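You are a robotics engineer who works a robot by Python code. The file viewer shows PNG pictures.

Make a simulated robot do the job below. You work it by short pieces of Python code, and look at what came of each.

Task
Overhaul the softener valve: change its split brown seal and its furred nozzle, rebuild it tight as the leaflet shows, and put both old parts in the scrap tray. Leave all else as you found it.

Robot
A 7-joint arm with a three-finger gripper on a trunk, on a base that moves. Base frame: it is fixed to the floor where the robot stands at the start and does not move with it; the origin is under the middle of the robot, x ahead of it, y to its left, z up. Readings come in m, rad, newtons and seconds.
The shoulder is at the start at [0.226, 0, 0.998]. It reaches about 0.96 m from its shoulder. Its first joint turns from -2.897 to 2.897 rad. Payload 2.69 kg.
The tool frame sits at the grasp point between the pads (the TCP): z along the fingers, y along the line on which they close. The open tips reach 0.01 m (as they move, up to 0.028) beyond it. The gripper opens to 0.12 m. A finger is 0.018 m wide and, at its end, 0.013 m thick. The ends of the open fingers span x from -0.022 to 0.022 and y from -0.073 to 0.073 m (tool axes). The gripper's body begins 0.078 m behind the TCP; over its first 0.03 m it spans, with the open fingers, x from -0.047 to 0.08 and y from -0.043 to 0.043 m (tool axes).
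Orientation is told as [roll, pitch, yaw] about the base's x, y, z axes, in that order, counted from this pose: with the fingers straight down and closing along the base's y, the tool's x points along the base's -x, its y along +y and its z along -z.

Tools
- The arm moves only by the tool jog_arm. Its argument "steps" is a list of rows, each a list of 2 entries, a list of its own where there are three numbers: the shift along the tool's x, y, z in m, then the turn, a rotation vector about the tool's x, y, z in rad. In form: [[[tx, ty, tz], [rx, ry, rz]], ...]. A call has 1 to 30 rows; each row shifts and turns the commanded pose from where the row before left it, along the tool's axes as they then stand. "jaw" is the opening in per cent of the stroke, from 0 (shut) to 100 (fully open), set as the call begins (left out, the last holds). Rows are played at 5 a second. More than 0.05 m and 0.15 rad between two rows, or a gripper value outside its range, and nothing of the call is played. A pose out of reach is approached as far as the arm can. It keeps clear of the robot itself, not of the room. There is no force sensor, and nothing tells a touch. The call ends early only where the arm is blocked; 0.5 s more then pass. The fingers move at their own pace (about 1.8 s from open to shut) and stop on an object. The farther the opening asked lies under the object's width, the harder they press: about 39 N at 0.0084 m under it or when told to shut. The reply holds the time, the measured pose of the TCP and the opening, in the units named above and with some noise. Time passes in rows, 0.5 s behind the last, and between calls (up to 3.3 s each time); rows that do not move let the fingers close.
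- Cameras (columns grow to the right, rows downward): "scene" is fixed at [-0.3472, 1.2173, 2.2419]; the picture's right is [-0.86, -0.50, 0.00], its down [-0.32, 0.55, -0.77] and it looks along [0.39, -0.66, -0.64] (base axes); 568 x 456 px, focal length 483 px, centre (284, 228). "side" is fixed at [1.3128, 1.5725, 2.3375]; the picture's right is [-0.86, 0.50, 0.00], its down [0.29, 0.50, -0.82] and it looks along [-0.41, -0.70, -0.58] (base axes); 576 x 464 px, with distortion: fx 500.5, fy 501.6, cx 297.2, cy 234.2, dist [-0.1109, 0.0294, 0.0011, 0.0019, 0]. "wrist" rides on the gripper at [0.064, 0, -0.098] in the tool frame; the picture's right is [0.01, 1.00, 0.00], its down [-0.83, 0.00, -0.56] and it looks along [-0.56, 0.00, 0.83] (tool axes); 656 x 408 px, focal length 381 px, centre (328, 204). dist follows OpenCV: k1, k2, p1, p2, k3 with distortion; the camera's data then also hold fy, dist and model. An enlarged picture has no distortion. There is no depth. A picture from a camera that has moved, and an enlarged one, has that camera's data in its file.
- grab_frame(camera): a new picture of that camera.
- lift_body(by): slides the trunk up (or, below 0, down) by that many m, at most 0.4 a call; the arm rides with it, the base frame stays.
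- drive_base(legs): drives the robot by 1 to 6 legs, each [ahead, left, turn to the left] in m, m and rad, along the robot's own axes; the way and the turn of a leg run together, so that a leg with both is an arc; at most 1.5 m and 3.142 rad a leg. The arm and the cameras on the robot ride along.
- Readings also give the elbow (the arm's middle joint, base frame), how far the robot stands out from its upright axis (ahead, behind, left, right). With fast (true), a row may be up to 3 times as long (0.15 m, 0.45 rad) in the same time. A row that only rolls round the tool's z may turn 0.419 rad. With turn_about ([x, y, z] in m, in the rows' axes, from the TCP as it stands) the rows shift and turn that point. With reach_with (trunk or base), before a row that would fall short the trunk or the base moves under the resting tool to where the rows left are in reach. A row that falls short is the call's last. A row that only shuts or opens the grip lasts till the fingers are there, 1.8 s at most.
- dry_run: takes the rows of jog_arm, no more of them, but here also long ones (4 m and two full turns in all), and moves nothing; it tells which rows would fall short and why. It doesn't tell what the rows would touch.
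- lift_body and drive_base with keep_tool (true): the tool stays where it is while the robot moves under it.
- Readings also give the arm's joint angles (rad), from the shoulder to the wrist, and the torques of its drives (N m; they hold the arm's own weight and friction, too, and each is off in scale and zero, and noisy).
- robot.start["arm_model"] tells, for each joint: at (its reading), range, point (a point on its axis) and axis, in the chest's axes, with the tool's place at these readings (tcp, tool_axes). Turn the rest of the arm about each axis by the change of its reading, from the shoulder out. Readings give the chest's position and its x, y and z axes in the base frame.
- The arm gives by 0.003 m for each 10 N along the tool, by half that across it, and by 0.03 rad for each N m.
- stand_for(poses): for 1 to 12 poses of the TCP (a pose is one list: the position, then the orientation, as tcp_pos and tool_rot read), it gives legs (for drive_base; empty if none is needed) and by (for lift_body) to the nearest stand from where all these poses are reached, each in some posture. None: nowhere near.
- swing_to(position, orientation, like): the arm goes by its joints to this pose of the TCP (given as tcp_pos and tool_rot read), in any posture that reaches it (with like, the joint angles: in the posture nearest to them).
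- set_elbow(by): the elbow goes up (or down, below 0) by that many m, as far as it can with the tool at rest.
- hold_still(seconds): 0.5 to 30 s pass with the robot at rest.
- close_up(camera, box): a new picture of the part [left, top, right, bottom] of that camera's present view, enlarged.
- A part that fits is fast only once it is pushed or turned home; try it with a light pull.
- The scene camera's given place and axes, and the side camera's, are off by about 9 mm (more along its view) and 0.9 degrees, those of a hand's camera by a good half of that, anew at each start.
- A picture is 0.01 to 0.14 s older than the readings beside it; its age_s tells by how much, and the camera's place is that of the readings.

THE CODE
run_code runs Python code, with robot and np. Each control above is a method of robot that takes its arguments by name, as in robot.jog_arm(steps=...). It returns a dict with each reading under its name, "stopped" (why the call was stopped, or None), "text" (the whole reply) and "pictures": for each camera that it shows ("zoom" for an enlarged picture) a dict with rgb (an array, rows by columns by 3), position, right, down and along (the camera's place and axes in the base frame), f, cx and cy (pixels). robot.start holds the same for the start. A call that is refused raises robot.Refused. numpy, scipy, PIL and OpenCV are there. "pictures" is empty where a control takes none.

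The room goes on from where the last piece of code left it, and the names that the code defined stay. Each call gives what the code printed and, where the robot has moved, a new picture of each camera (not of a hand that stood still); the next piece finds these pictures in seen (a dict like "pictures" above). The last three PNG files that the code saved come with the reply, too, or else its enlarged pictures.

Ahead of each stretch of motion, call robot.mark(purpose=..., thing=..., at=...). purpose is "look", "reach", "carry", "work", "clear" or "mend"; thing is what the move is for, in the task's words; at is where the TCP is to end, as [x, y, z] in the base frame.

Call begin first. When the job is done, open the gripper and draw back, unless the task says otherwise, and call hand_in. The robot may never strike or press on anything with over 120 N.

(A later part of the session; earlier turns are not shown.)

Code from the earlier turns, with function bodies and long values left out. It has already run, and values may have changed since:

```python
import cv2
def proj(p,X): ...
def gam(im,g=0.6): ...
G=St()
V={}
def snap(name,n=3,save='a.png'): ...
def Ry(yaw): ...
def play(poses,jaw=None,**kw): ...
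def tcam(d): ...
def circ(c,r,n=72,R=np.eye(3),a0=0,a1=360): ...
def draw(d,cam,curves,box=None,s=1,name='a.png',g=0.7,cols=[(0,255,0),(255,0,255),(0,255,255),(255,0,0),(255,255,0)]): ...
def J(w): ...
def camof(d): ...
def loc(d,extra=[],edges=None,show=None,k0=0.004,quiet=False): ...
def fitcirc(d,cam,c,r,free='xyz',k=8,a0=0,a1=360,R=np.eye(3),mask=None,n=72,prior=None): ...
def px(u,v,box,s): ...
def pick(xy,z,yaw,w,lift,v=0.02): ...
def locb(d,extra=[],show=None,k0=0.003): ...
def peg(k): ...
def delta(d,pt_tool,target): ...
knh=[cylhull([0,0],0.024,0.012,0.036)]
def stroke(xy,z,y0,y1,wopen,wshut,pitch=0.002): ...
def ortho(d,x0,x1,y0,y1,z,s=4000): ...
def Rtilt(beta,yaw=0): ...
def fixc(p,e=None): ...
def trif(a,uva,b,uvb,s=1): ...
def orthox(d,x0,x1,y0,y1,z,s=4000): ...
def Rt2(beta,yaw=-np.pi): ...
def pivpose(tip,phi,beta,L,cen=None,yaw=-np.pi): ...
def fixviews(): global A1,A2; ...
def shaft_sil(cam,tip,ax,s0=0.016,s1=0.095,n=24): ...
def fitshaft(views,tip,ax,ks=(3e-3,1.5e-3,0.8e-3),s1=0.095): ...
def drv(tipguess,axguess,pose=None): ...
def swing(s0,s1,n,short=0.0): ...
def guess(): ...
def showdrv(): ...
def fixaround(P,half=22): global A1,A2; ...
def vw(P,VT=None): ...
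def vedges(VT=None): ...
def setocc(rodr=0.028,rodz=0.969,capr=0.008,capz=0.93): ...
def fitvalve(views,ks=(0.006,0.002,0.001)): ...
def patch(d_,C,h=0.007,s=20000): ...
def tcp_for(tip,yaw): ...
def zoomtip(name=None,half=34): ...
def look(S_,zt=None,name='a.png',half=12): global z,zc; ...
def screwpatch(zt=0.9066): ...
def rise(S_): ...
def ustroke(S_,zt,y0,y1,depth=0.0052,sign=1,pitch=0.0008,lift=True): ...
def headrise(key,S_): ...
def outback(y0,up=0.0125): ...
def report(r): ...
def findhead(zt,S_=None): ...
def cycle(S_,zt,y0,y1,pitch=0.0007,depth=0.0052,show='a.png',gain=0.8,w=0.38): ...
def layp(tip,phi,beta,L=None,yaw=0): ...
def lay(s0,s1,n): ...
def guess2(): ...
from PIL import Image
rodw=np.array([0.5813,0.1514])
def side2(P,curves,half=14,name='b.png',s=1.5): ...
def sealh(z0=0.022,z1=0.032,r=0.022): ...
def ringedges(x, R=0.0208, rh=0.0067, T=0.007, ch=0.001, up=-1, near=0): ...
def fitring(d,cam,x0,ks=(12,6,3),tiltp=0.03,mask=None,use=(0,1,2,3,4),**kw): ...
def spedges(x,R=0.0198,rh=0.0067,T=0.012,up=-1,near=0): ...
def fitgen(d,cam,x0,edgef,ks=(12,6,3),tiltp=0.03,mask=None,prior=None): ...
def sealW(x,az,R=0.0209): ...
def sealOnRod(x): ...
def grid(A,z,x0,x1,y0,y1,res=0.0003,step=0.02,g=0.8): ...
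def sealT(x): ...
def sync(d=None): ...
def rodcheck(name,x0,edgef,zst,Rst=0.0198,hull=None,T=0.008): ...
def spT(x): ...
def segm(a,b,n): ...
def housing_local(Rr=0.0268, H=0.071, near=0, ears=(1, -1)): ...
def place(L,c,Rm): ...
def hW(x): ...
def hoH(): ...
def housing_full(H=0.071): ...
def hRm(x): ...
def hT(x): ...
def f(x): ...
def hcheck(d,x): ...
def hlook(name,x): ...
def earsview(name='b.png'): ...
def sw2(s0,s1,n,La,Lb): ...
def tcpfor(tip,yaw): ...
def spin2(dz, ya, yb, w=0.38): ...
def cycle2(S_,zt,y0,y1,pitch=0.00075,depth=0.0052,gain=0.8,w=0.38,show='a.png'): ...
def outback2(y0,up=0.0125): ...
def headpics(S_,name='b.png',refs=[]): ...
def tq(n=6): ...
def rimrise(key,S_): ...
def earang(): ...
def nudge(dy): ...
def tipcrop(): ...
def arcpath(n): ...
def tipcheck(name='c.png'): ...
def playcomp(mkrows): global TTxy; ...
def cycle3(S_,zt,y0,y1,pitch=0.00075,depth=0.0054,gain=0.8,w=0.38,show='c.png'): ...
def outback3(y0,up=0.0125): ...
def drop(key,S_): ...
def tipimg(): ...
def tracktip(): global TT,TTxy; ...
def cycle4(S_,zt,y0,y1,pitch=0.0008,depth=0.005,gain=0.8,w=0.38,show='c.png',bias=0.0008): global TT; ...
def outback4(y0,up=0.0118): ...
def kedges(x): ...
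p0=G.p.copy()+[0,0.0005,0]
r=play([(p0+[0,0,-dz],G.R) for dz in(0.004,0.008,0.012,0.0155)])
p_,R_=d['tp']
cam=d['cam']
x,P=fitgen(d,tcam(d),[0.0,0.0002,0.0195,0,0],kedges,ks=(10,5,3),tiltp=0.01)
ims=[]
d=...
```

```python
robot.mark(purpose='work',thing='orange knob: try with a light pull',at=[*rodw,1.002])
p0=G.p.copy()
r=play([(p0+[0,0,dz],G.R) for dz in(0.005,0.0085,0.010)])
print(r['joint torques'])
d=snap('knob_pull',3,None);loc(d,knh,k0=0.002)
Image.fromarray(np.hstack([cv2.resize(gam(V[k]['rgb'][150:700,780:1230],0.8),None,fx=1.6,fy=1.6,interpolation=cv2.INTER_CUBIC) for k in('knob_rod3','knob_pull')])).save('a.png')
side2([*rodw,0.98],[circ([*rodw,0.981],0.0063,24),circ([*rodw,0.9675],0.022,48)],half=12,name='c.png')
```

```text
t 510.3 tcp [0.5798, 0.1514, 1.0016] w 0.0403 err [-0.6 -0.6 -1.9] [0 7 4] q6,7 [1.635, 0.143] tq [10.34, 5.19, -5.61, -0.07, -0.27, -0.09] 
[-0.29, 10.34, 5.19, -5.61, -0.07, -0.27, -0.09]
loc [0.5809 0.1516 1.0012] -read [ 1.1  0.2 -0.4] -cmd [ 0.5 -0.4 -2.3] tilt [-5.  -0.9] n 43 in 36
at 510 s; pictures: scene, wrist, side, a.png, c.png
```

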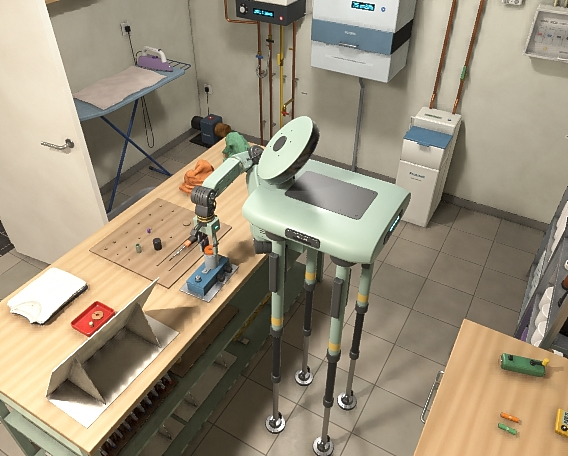

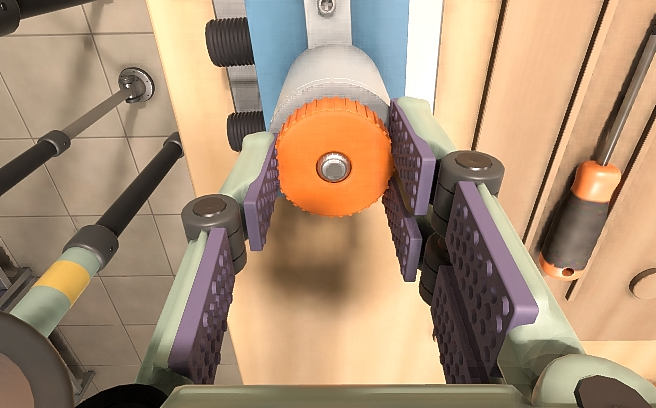

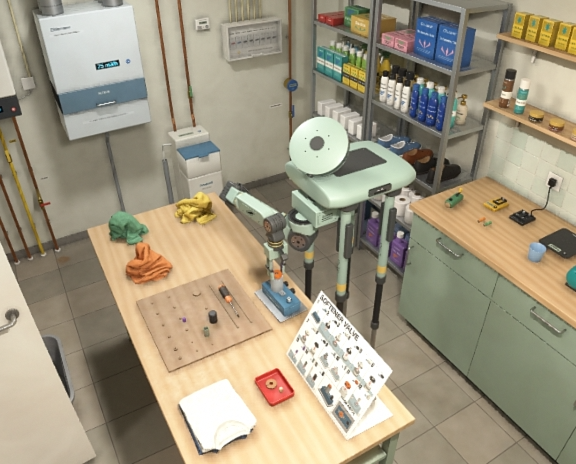

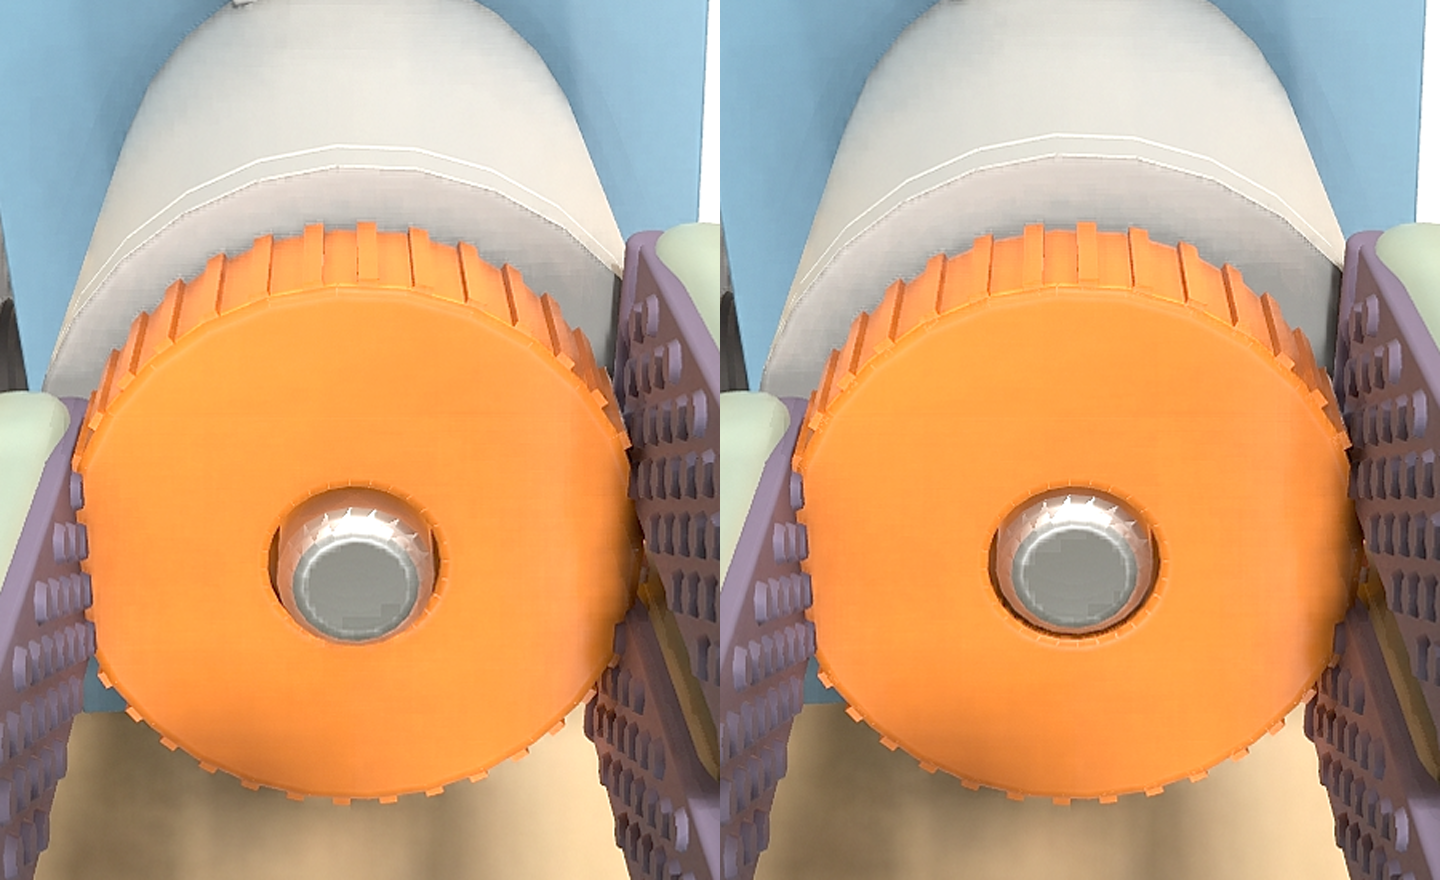

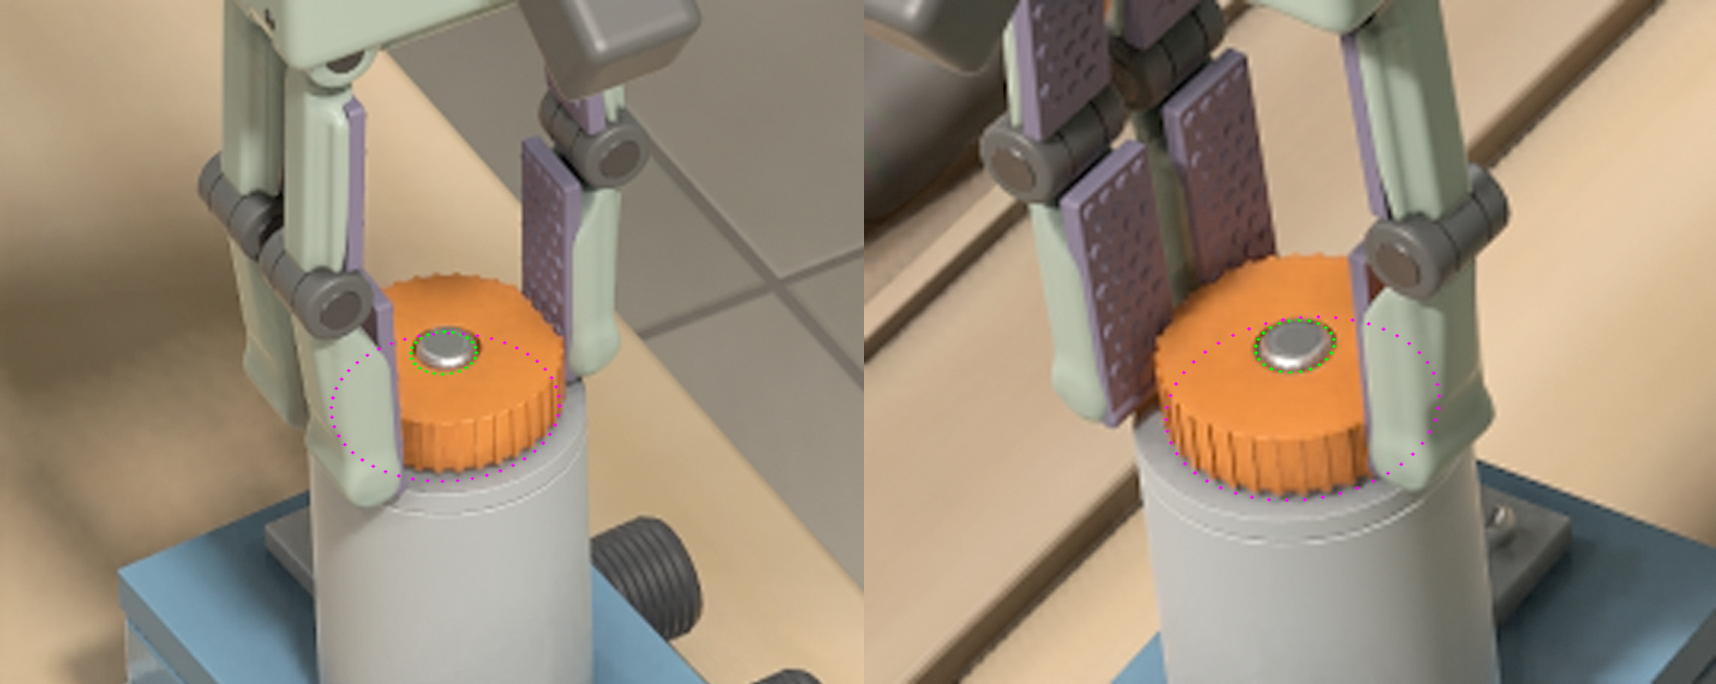

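```python
r=play([(G.p+[0,0,0.002],G.R)])
print(r['joint torques'])
d=snap('knob_pull2',3,None);loc(d,knh,k0=0.002)
Image.fromarray(np.hstack([cv2.resize(gam(V[k]['rgb'][150:700,780:1230],0.8),None,fx=1.6,fy=1.6,interpolation=cv2.INTER_CUBIC) for k in('knob_pull','knob_pull2')])).save('a.png')
side2([*rodw,0.98],[circ([*rodw,0.981],0.0063,24),circ([*rodw,0.9675],0.022,48)],half=12,name='c.png')
```

```text
t 510.9 tcp [0.5794, 0.1508, 1.0048] w 0.0403 err [-1.  -1.2 -0.7] [0 6 4] q6,7 [1.641, 0.143] tq [10.67, 5.0, -5.25, -0.07, -0.08, -0.01] 
[-0.2, 10.67, 5.0, -5.25, -0.07, -0.08, -0.01]
loc [0.5808 0.1511 1.0046] -read [ 1.4  0.3 -0.2] -cmd [ 0.4 -0.9 -0.9] tilt [-3.9 -0.2] n 44 in 38
at 511 s; pictures: scene, wrist, side, a.png, c.png
```

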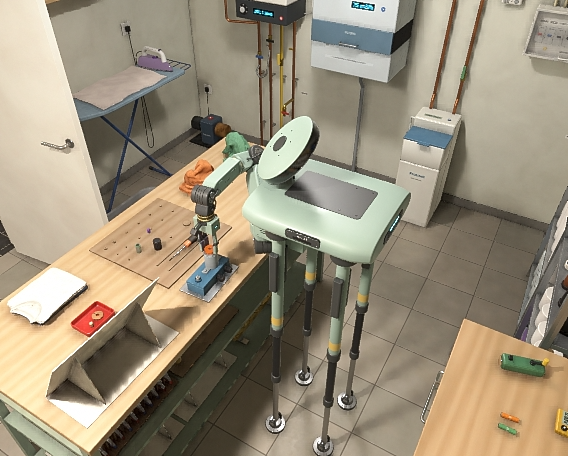

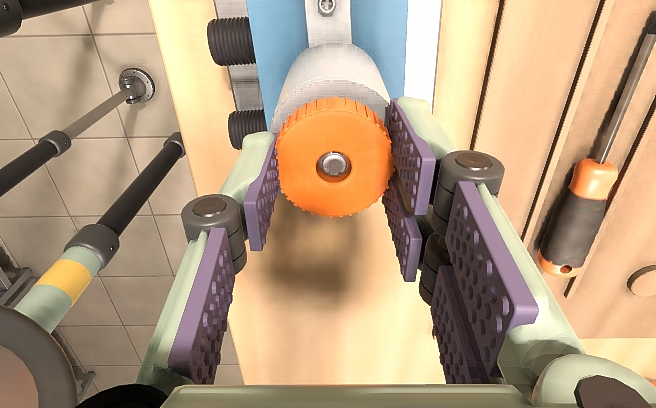

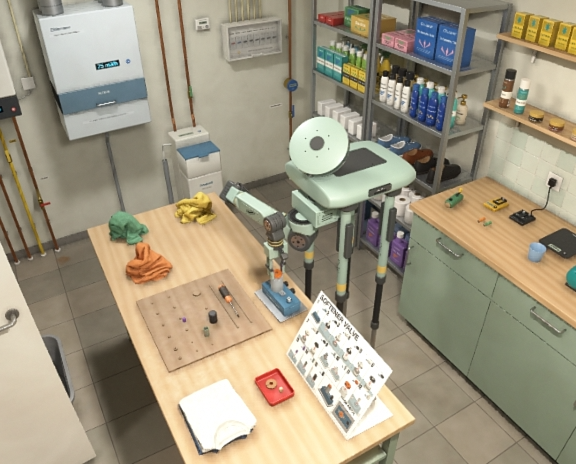

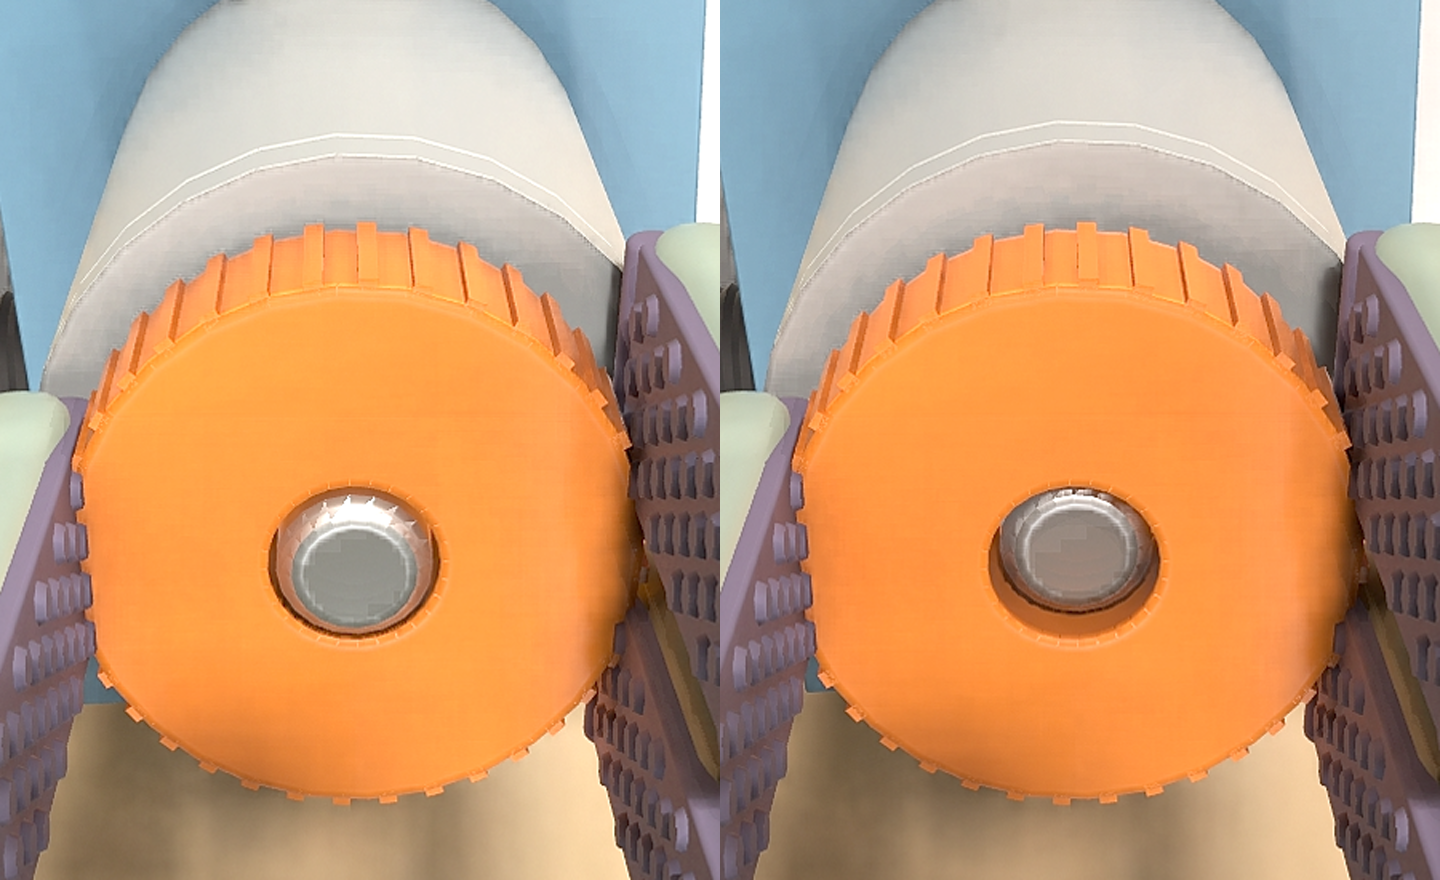

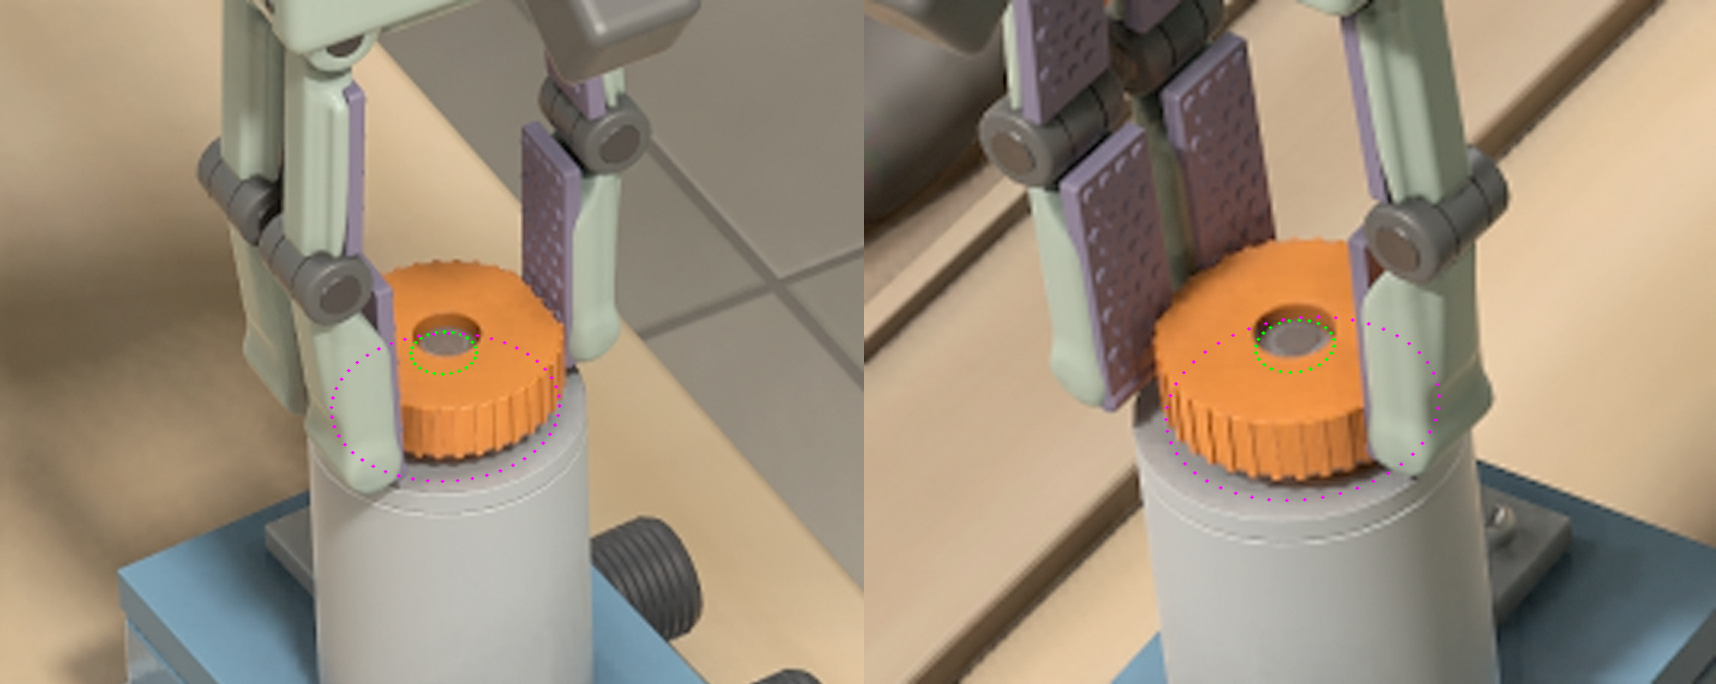

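```python
robot.mark(purpose='work',thing='orange knob: press home',at=[*rodw,1.0])
x_,y_=G.p[:2]+[0.0003,0.0005]
r=play([(np.array([x_,y_,z_]),G.R) for z_ in(1.001,0.996,0.9915)])
r=play([(np.array([x_,y_,0.9975]),Ry(G.yaw-0.10))]);G.yaw-=0.10
print(r['joint torques'])
g=robot.grab_frame(camera='wrist');print({k:v for k,v in g.items() if k not in('pictures',)})
d=snap('knob_t1',3,None);loc(d,knh,k0=0.002)
Image.fromarray(np.hstack([cv2.resize(gam(V[k]['rgb'][150:700,780:1230],0.8),None,fx=1.6,fy=1.6,interpolation=cv2.INTER_CUBIC) for k in('knob_pull','knob_t1')])).save('a.png')
side2([*rodw,0.98],[circ([*rodw,0.981],0.0063,24),circ([*rodw,0.9675],0.022,48)],half=12,name='c.png')
```

```text
t 511.7 tcp [0.5809, 0.153, 1.0013] w 0.0403 err [0.2 0.5 9.8] [0 7 4] q6,7 [1.63, 0.143] tq [9.8, 0.1, -0.5, -0.99, -1.16, 0.0] 
t 512.3 tcp [0.5809, 0.1532, 1.0013] w 0.0403 err [0.2 0.7 3.8] [-3  6  7] q6,7 [1.632, 0.244] tq [10.76, 3.38, -4.78, -1.09, -0.78, -0.02] 
[-0.4, 10.76, 3.38, -4.78, -1.09, -0.78, -0.02]
{'stopped': None, 'text': 'taken', 'taken': ''}
loc [0.5815 0.1528 0.9999] -read [ 0.6 -0.4 -1.4] -cmd [0.8 0.3 2.4] tilt [-5.4 -2.9] n 45 in 36
at 512 s; pictures: scene, wrist, side, a.png, c.png
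```

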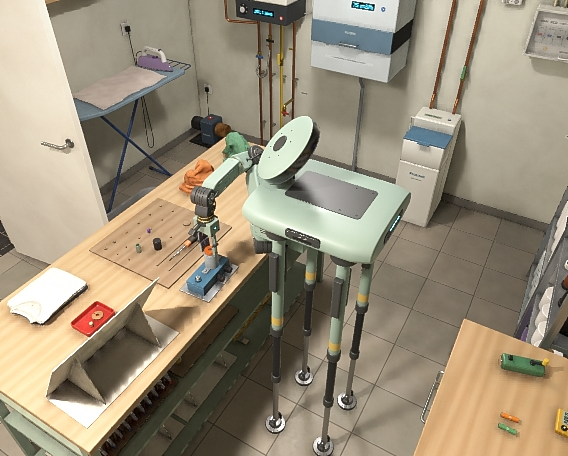

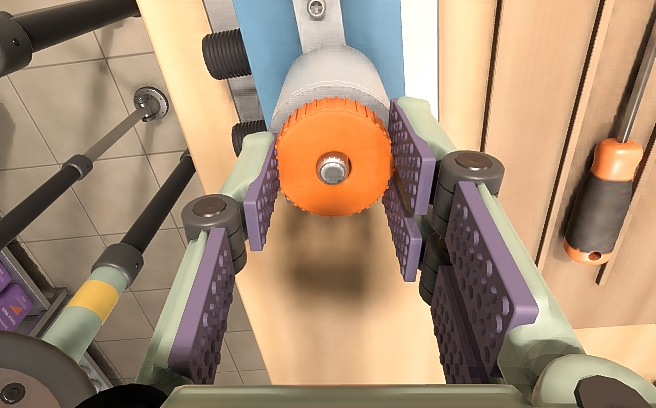

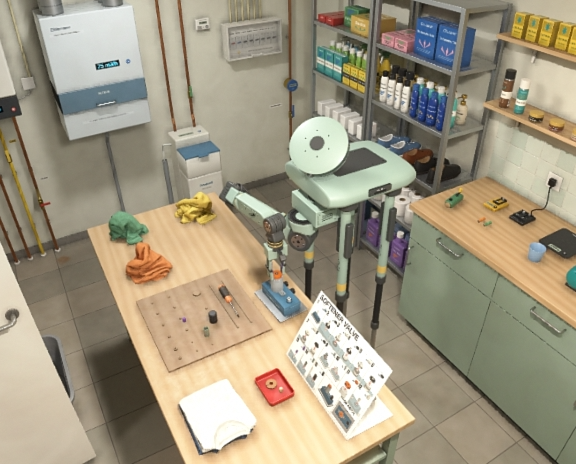

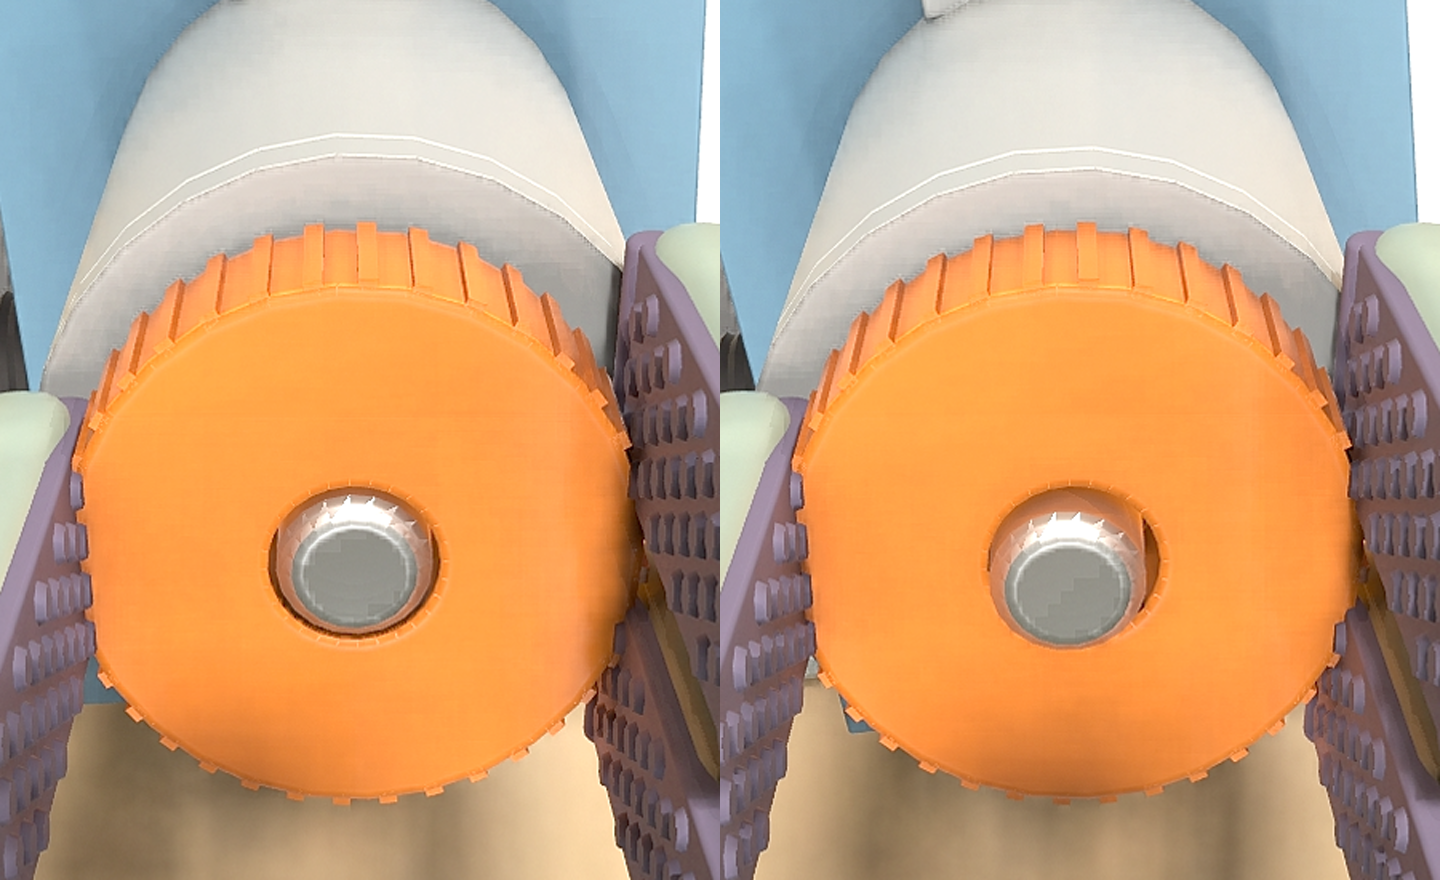

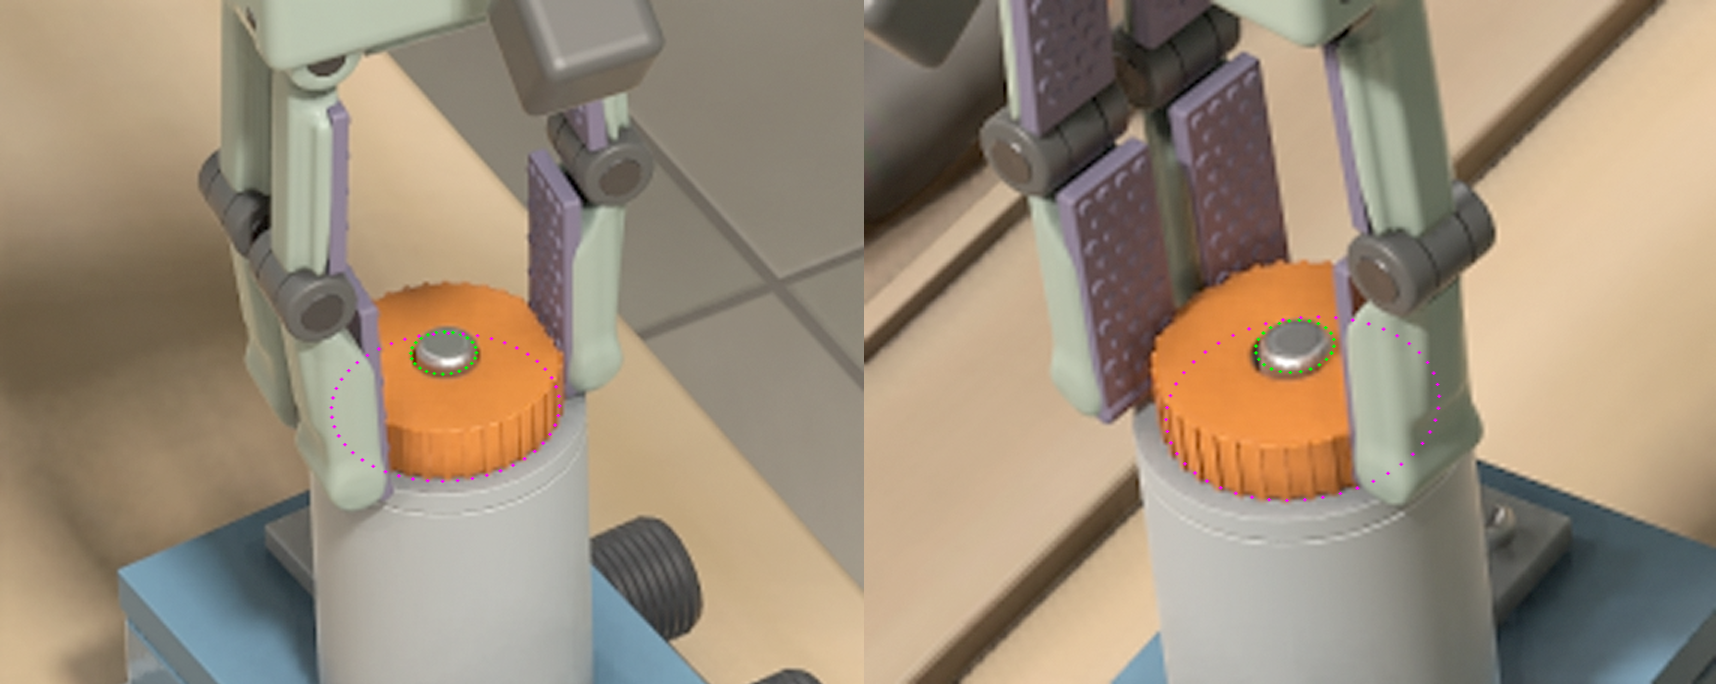

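```python
robot.mark(purpose='work',thing='orange knob: turn home',at=[*rodw,1.0])
p0=np.array([G.p[0]-0.0006,G.p[1]-0.0008,0.9985])
for k in range(6):
    r=play([(p0,Ry(G.yaw-0.4))]);G.yaw-=0.4
    if r['joint torques'][6]>0.17: break
print(G.yaw)
d=snap('knob_t2',3,None);loc(d,knh,k0=0.002)
Image.fromarray(np.hstack([cv2.resize(gam(V[k]['rgb'][150:700,780:1230],0.8),None,fx=1.3,fy=1.3,interpolation=cv2.INTER_CUBIC) for k in('knob_pull','knob_t1','knob_t2')])).save('a.png')
side2([*rodw,0.98],[circ([*rodw,0.981],0.0063,24),circ([*rodw,0.9675],0.022,48)],half=12,name='c.png')
```

```text
t 512.9 tcp [0.5811, 0.1526, 1.0013] w 0.0403 err [1.  0.9 2.8] [1 3 7] q6,7 [1.642, 0.653] tq [10.57, 4.32, -4.61, 0.02, -0.37, -0.03] 
t 513.4 tcp [0.5808, 0.1529, 1.0012] w 0.0403 err [0.7 1.2 2.7] [1 5 6] q6,7 [1.623, 1.04] tq [9.94, 3.8, -3.96, -0.41, -0.26, 0.0] 
t 514.1 tcp [0.5793, 0.1518, 1.0003] w 0.0403 err [-0.8  0.1  1.8] [4 2 0] q6,7 [1.63, 1.454] tq [10.76, 3.1, -3.82, -0.09, -0.33, -0.03] 
t 514.6 tcp [0.5792, 0.1519, 1.0002] w 0.0403 err [-0.9  0.2  1.7] [4 0 3] q6,7 [1.641, 1.861] tq [10.71, 3.35, -3.85, 0.17, -0.1, 0.0] 
t 515.4 tcp [0.5792, 0.1515, 1.0002] w 0.0403 err [-0.9 -0.2  1.7] [ 3 -1  4] q6,7 [1.623, 2.243] tq [10.89, 3.72, -3.16, -0.16, -0.11, 0.02] 
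t 516.0 tcp [0.5791, 0.1514, 1.0002] w 0.0403 err [-1.  -0.3  1.7] [ 1 -2  5] q6,7 [1.58, 2.602] tq [9.65, 3.71, -4.96, -0.25, 0.06, -0.06] 
-4.090796326794896
loc [0.5807 0.1511 0.9999] -read [ 1.6 -0.3 -0.3] -cmd [ 0.6 -0.6  1.4] tilt [2.8 1.8] n 90 in 63
at 516 s; pictures: scene, wrist, side, a.png, c.png
```

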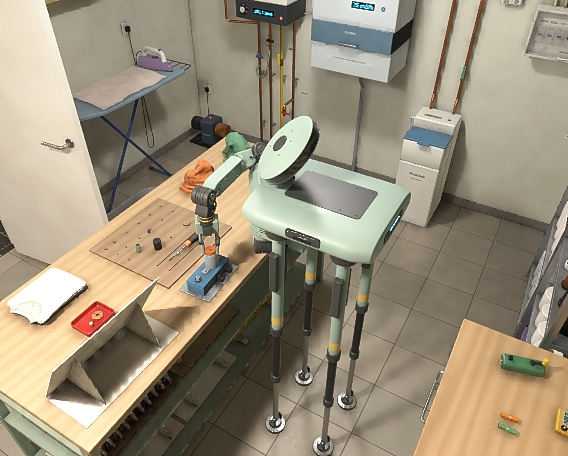

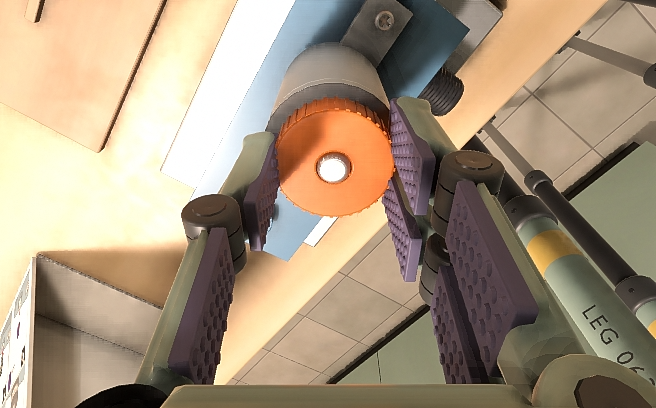

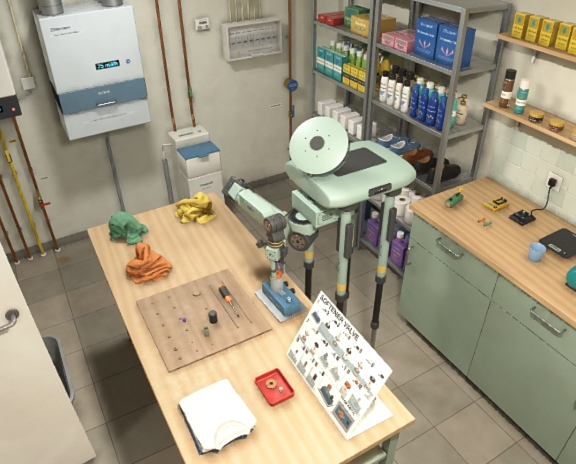

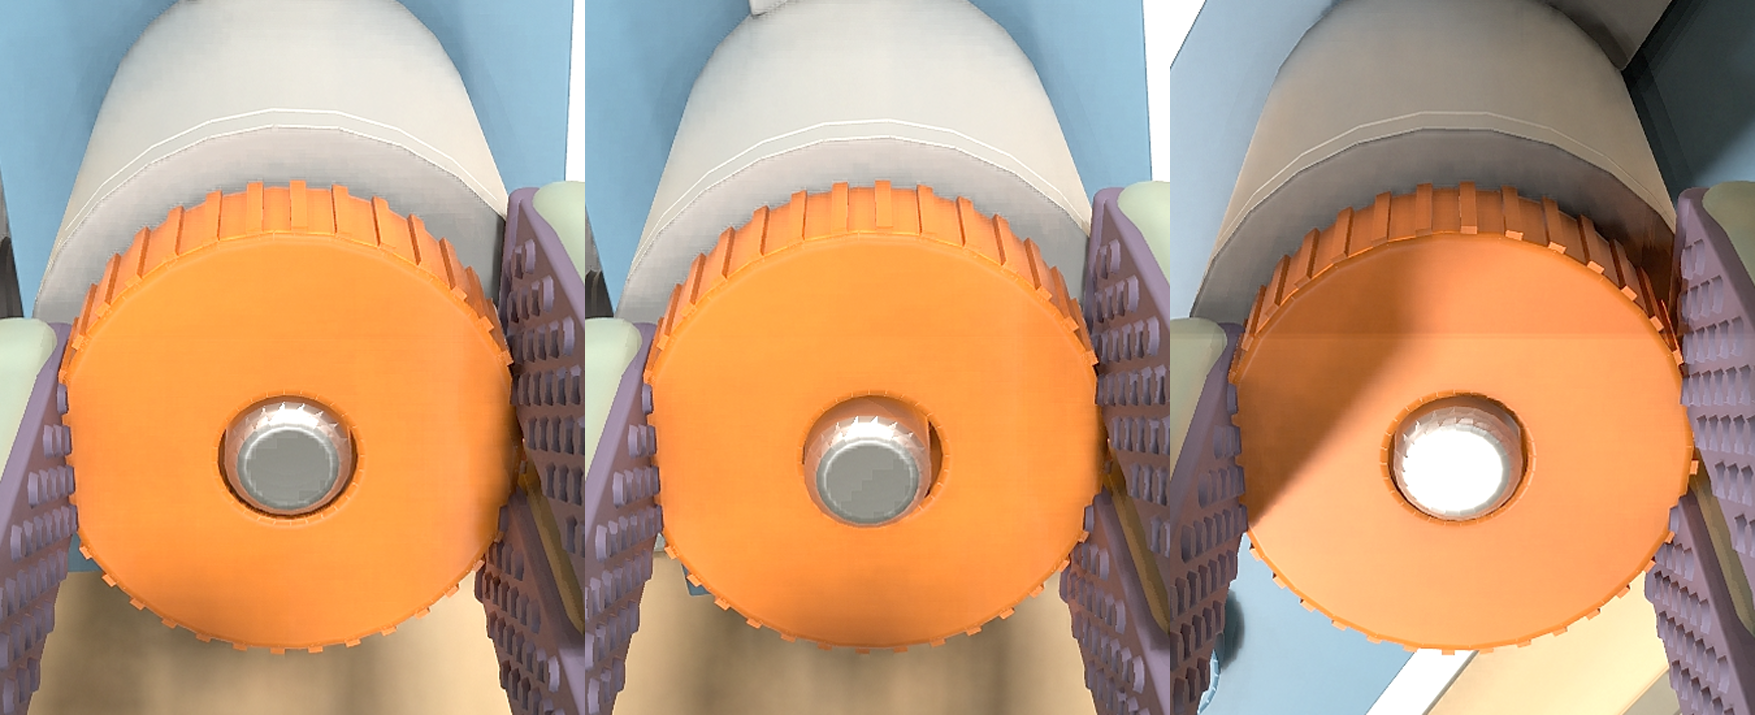

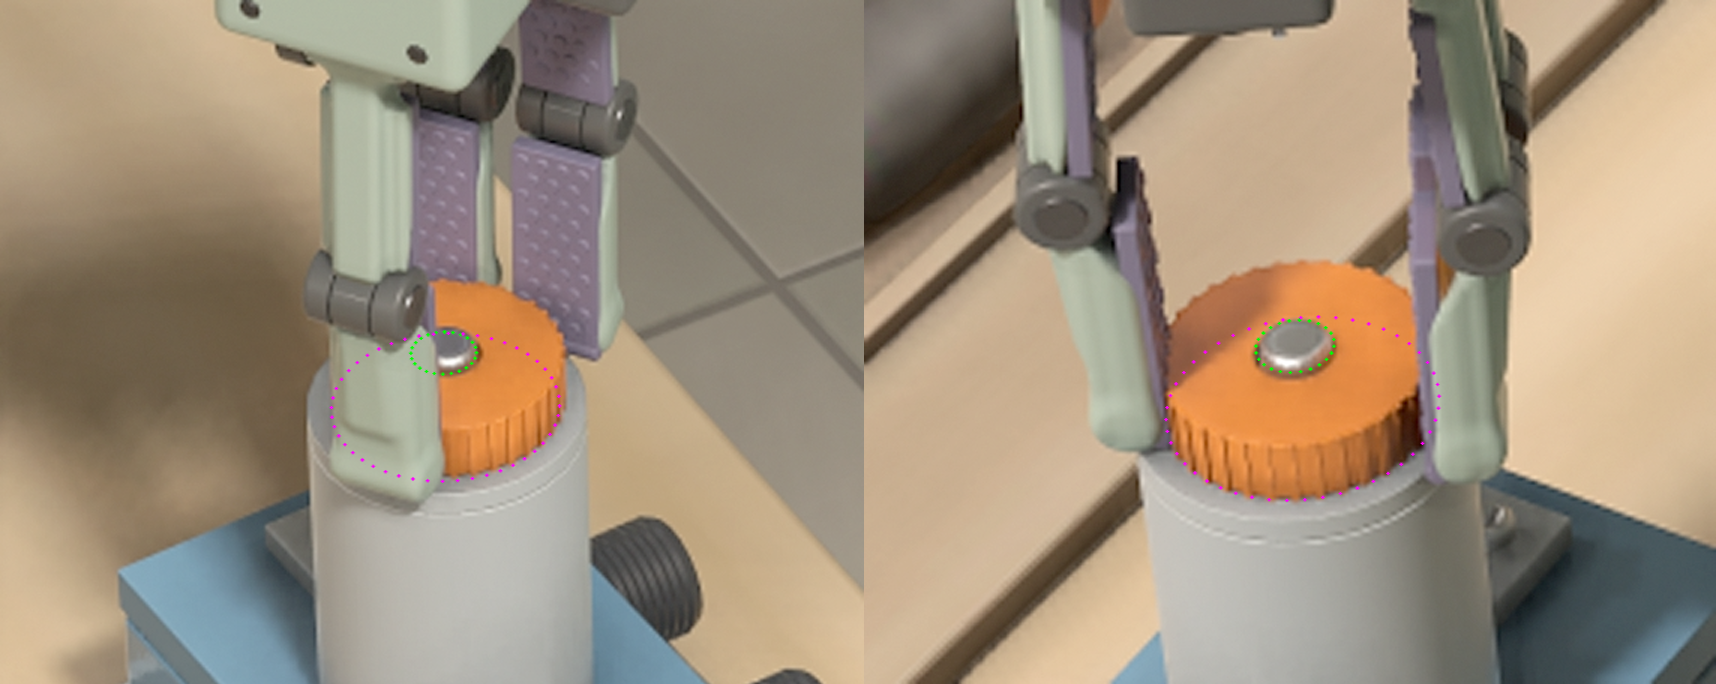

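```python
ims=[]
for k in ['k1','k2','knob_t2','knob_rod3','knob_pull']:
    d=V[k];cam=d['cam'] if 'cam' in d else camof(d);p_,R_=d['tp'];s=d['f']/1143
    ang=np.degrees(np.arctan2(R_[1,0],R_[0,0]))
    c0=np.array([*(rodw if k.startswith('knob') else [0.5797,0.1505]),0.981])
    h,n1,_=fitcirc(d,cam,c0,0.0066,'xy',k=8)
    t,n2,_=fitcirc(d,cam,[h[0],h[1],0.9675],0.027,'xy',k=8,a0=ang-55,a1=ang+55)
    print(k,'hole',h,n1,'housing',t,n2,'hole-housing along cam dir (mm)',round(float((h[:2]-t[:2])@R_[:2,0])*1000,2))
    u,v=proj(cam,h[:3]);sc_=np.linalg.norm(cam['position']-h[:3])/d['f']
    b=0.016/sc_
    im=draw(d,cam,[circ(h[:3],0.0066,24),circ(t[:3],0.027,90)],box=[u-b,v-2.2*b,u+b,v+0.8*b],s=360/(2*b),name=None);ims.append(cv2.resize(im,(360,540)))
Image.fromarray(np.hstack(ims)).save('a.png')
```

```text
k1 hole [0.579  0.1506 0.981  0.0066] 71 housing [0.5789 0.1504 0.9675 0.027 ] 63 hole-housing along cam dir (mm) 0.21
k2 hole [0.5794 0.1507 0.981  0.0066] 72 housing [0.5793 0.1507 0.9675 0.027 ] 72 hole-housing along cam dir (mm) 0.06
knob_t2 hole [0.5809 0.1508 0.981  0.0066] 42 housing [0.581  0.1516 0.9675 0.027 ] 70 hole-housing along cam dir (mm) 0.59
knob_rod3 hole [0.5808 0.1519 0.981  0.0066] 55 housing [0.5803 0.1516 0.9675 0.027 ] 23 hole-housing along cam dir (mm) 0.3
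knob_pull hole [0.5808 0.1512 0.981  0.0066] 70 housing [0.5813 0.1511 0.9675 0.027 ] 60 hole-housing along cam dir (mm) 0.07
at 516 s; pictures: a.png
```

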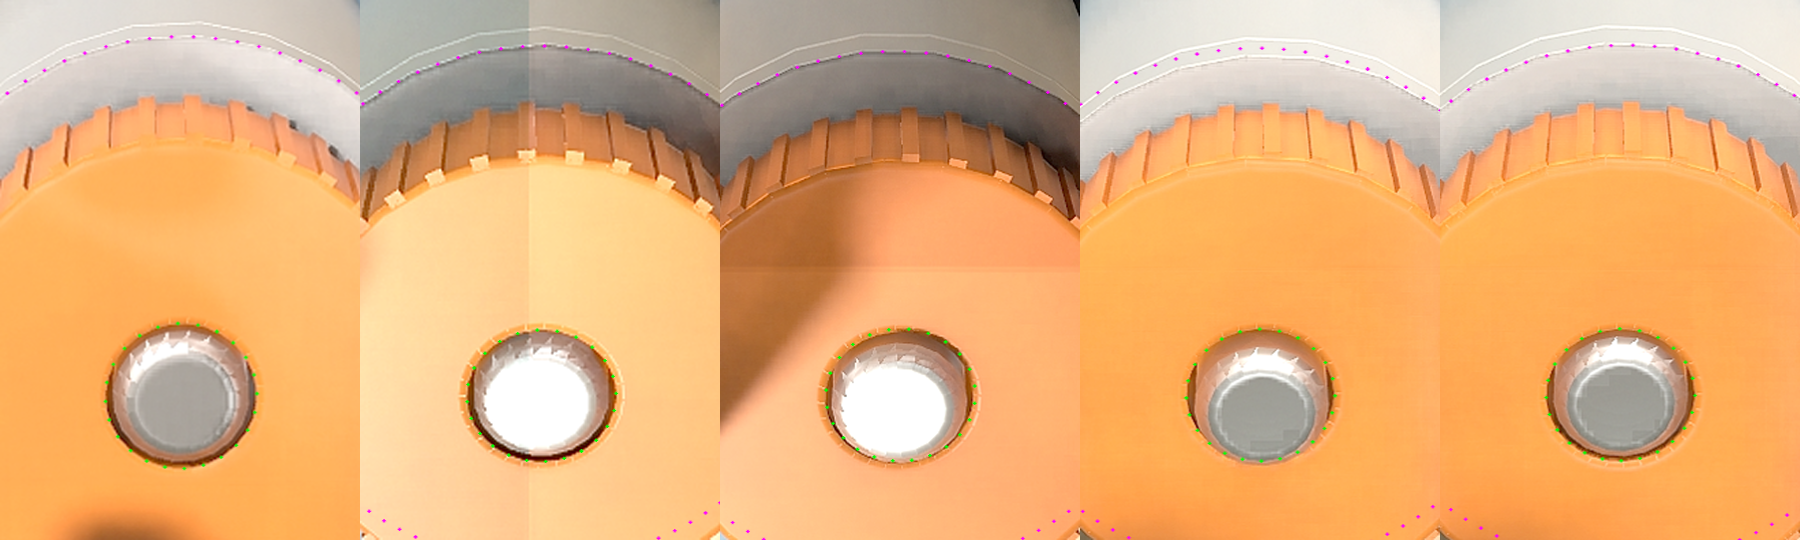

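```python
robot.mark(purpose='clear',thing='orange knob',at=[*rodw,1.03])
r=play([(G.p+[0,0,0.002],G.R)],jaw=J(0.054))
d=snap('knob_free',3,None);loc(d,knh,k0=0.002)
ims=[]
for k in ['k1','k2','knob_t2','knob_free']:
    d=V[k];cam=d['cam'] if 'cam' in d else camof(d);p_,R_=d['tp'];s=d['f']/1143
    ang=np.degrees(np.arctan2(R_[1,0],R_[0,0]))
    c0=np.array([*(rodw if k.startswith('knob') else [0.5797,0.1505]),0.981])
    h,n1,_=fitcirc(d,cam,c0,0.0066,'xy',k=8)
    t,n2,_=fitcirc(d,cam,[h[0],h[1],0.9675],0.027,'xy',k=8,a0=ang-55,a1=ang+55)
    print(k,'hole',h,n1,'housing',t,n2,'hole-housing along cam dir (mm)',round(float((h[:2]-t[:2])@R_[:2,0])*1000,2))
    u,v=proj(cam,h[:3]);sc_=np.linalg.norm(cam['position']-h[:3])/d['f']
    b=0.016/sc_
    im=draw(d,cam,[circ(h[:3],0.0066,24),circ(t[:3],0.027,90)],box=[u-b,v-2.2*b,u+b,v+0.8*b],s=360/(2*b),name=None);ims.append(cv2.resize(im,(360,540)))
Image.fromarray(np.hstack(ims)).save('a.png')
side2([*rodw,0.98],[],half=9,name='c.png')
import os;print(os.getcwd(),sorted(os.listdir('.'))[:80])
```

```text
t 516.8 tcp [0.5821, 0.1515, 0.9996] w 0.054 err [ 2.  -0.2 -0.9] [ 1 -1  5] q6,7 [1.58, 2.601] tq [9.88, 4.57, -5.69, -0.09, -0.13, -0.08] 
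loc [0.5811 0.1511 1.0002] -read [-1.  -0.4  0.6] -cmd [ 1.  -0.6 -0.3] tilt [1.5 0.4] n 88 in 64
k1 hole [0.579  0.1506 0.981  0.0066] 71 housing [0.5789 0.1504 0.9675 0.027 ] 63 hole-housing along cam dir (mm) 0.21
k2 hole [0.5794 0.1507 0.981  0.0066] 72 housing [0.5793 0.1507 0.9675 0.027 ] 72 hole-housing along cam dir (mm) 0.06
knob_t2 hole [0.5809 0.1508 0.981  0.0066] 42 housing [0.581  0.1516 0.9675 0.027 ] 70 hole-housing along cam dir (mm) 0.59
knob_free hole [0.5811 0.1509 0.981  0.0066] 40 housing [0.5809 0.1518 0.9675 0.027 ] 71 hole-housing along cam dir (mm) 0.83
/workdir/runs/start0 ['.link', '.mark', '.new', '.shown', 'a.png', 'b.png', 'c.png', 'leaf.png', 'now.json', 'pics', 'printed.txt', 'w.png']
at 517 s; pictures: scene, wrist, side, a.png, c.png
```

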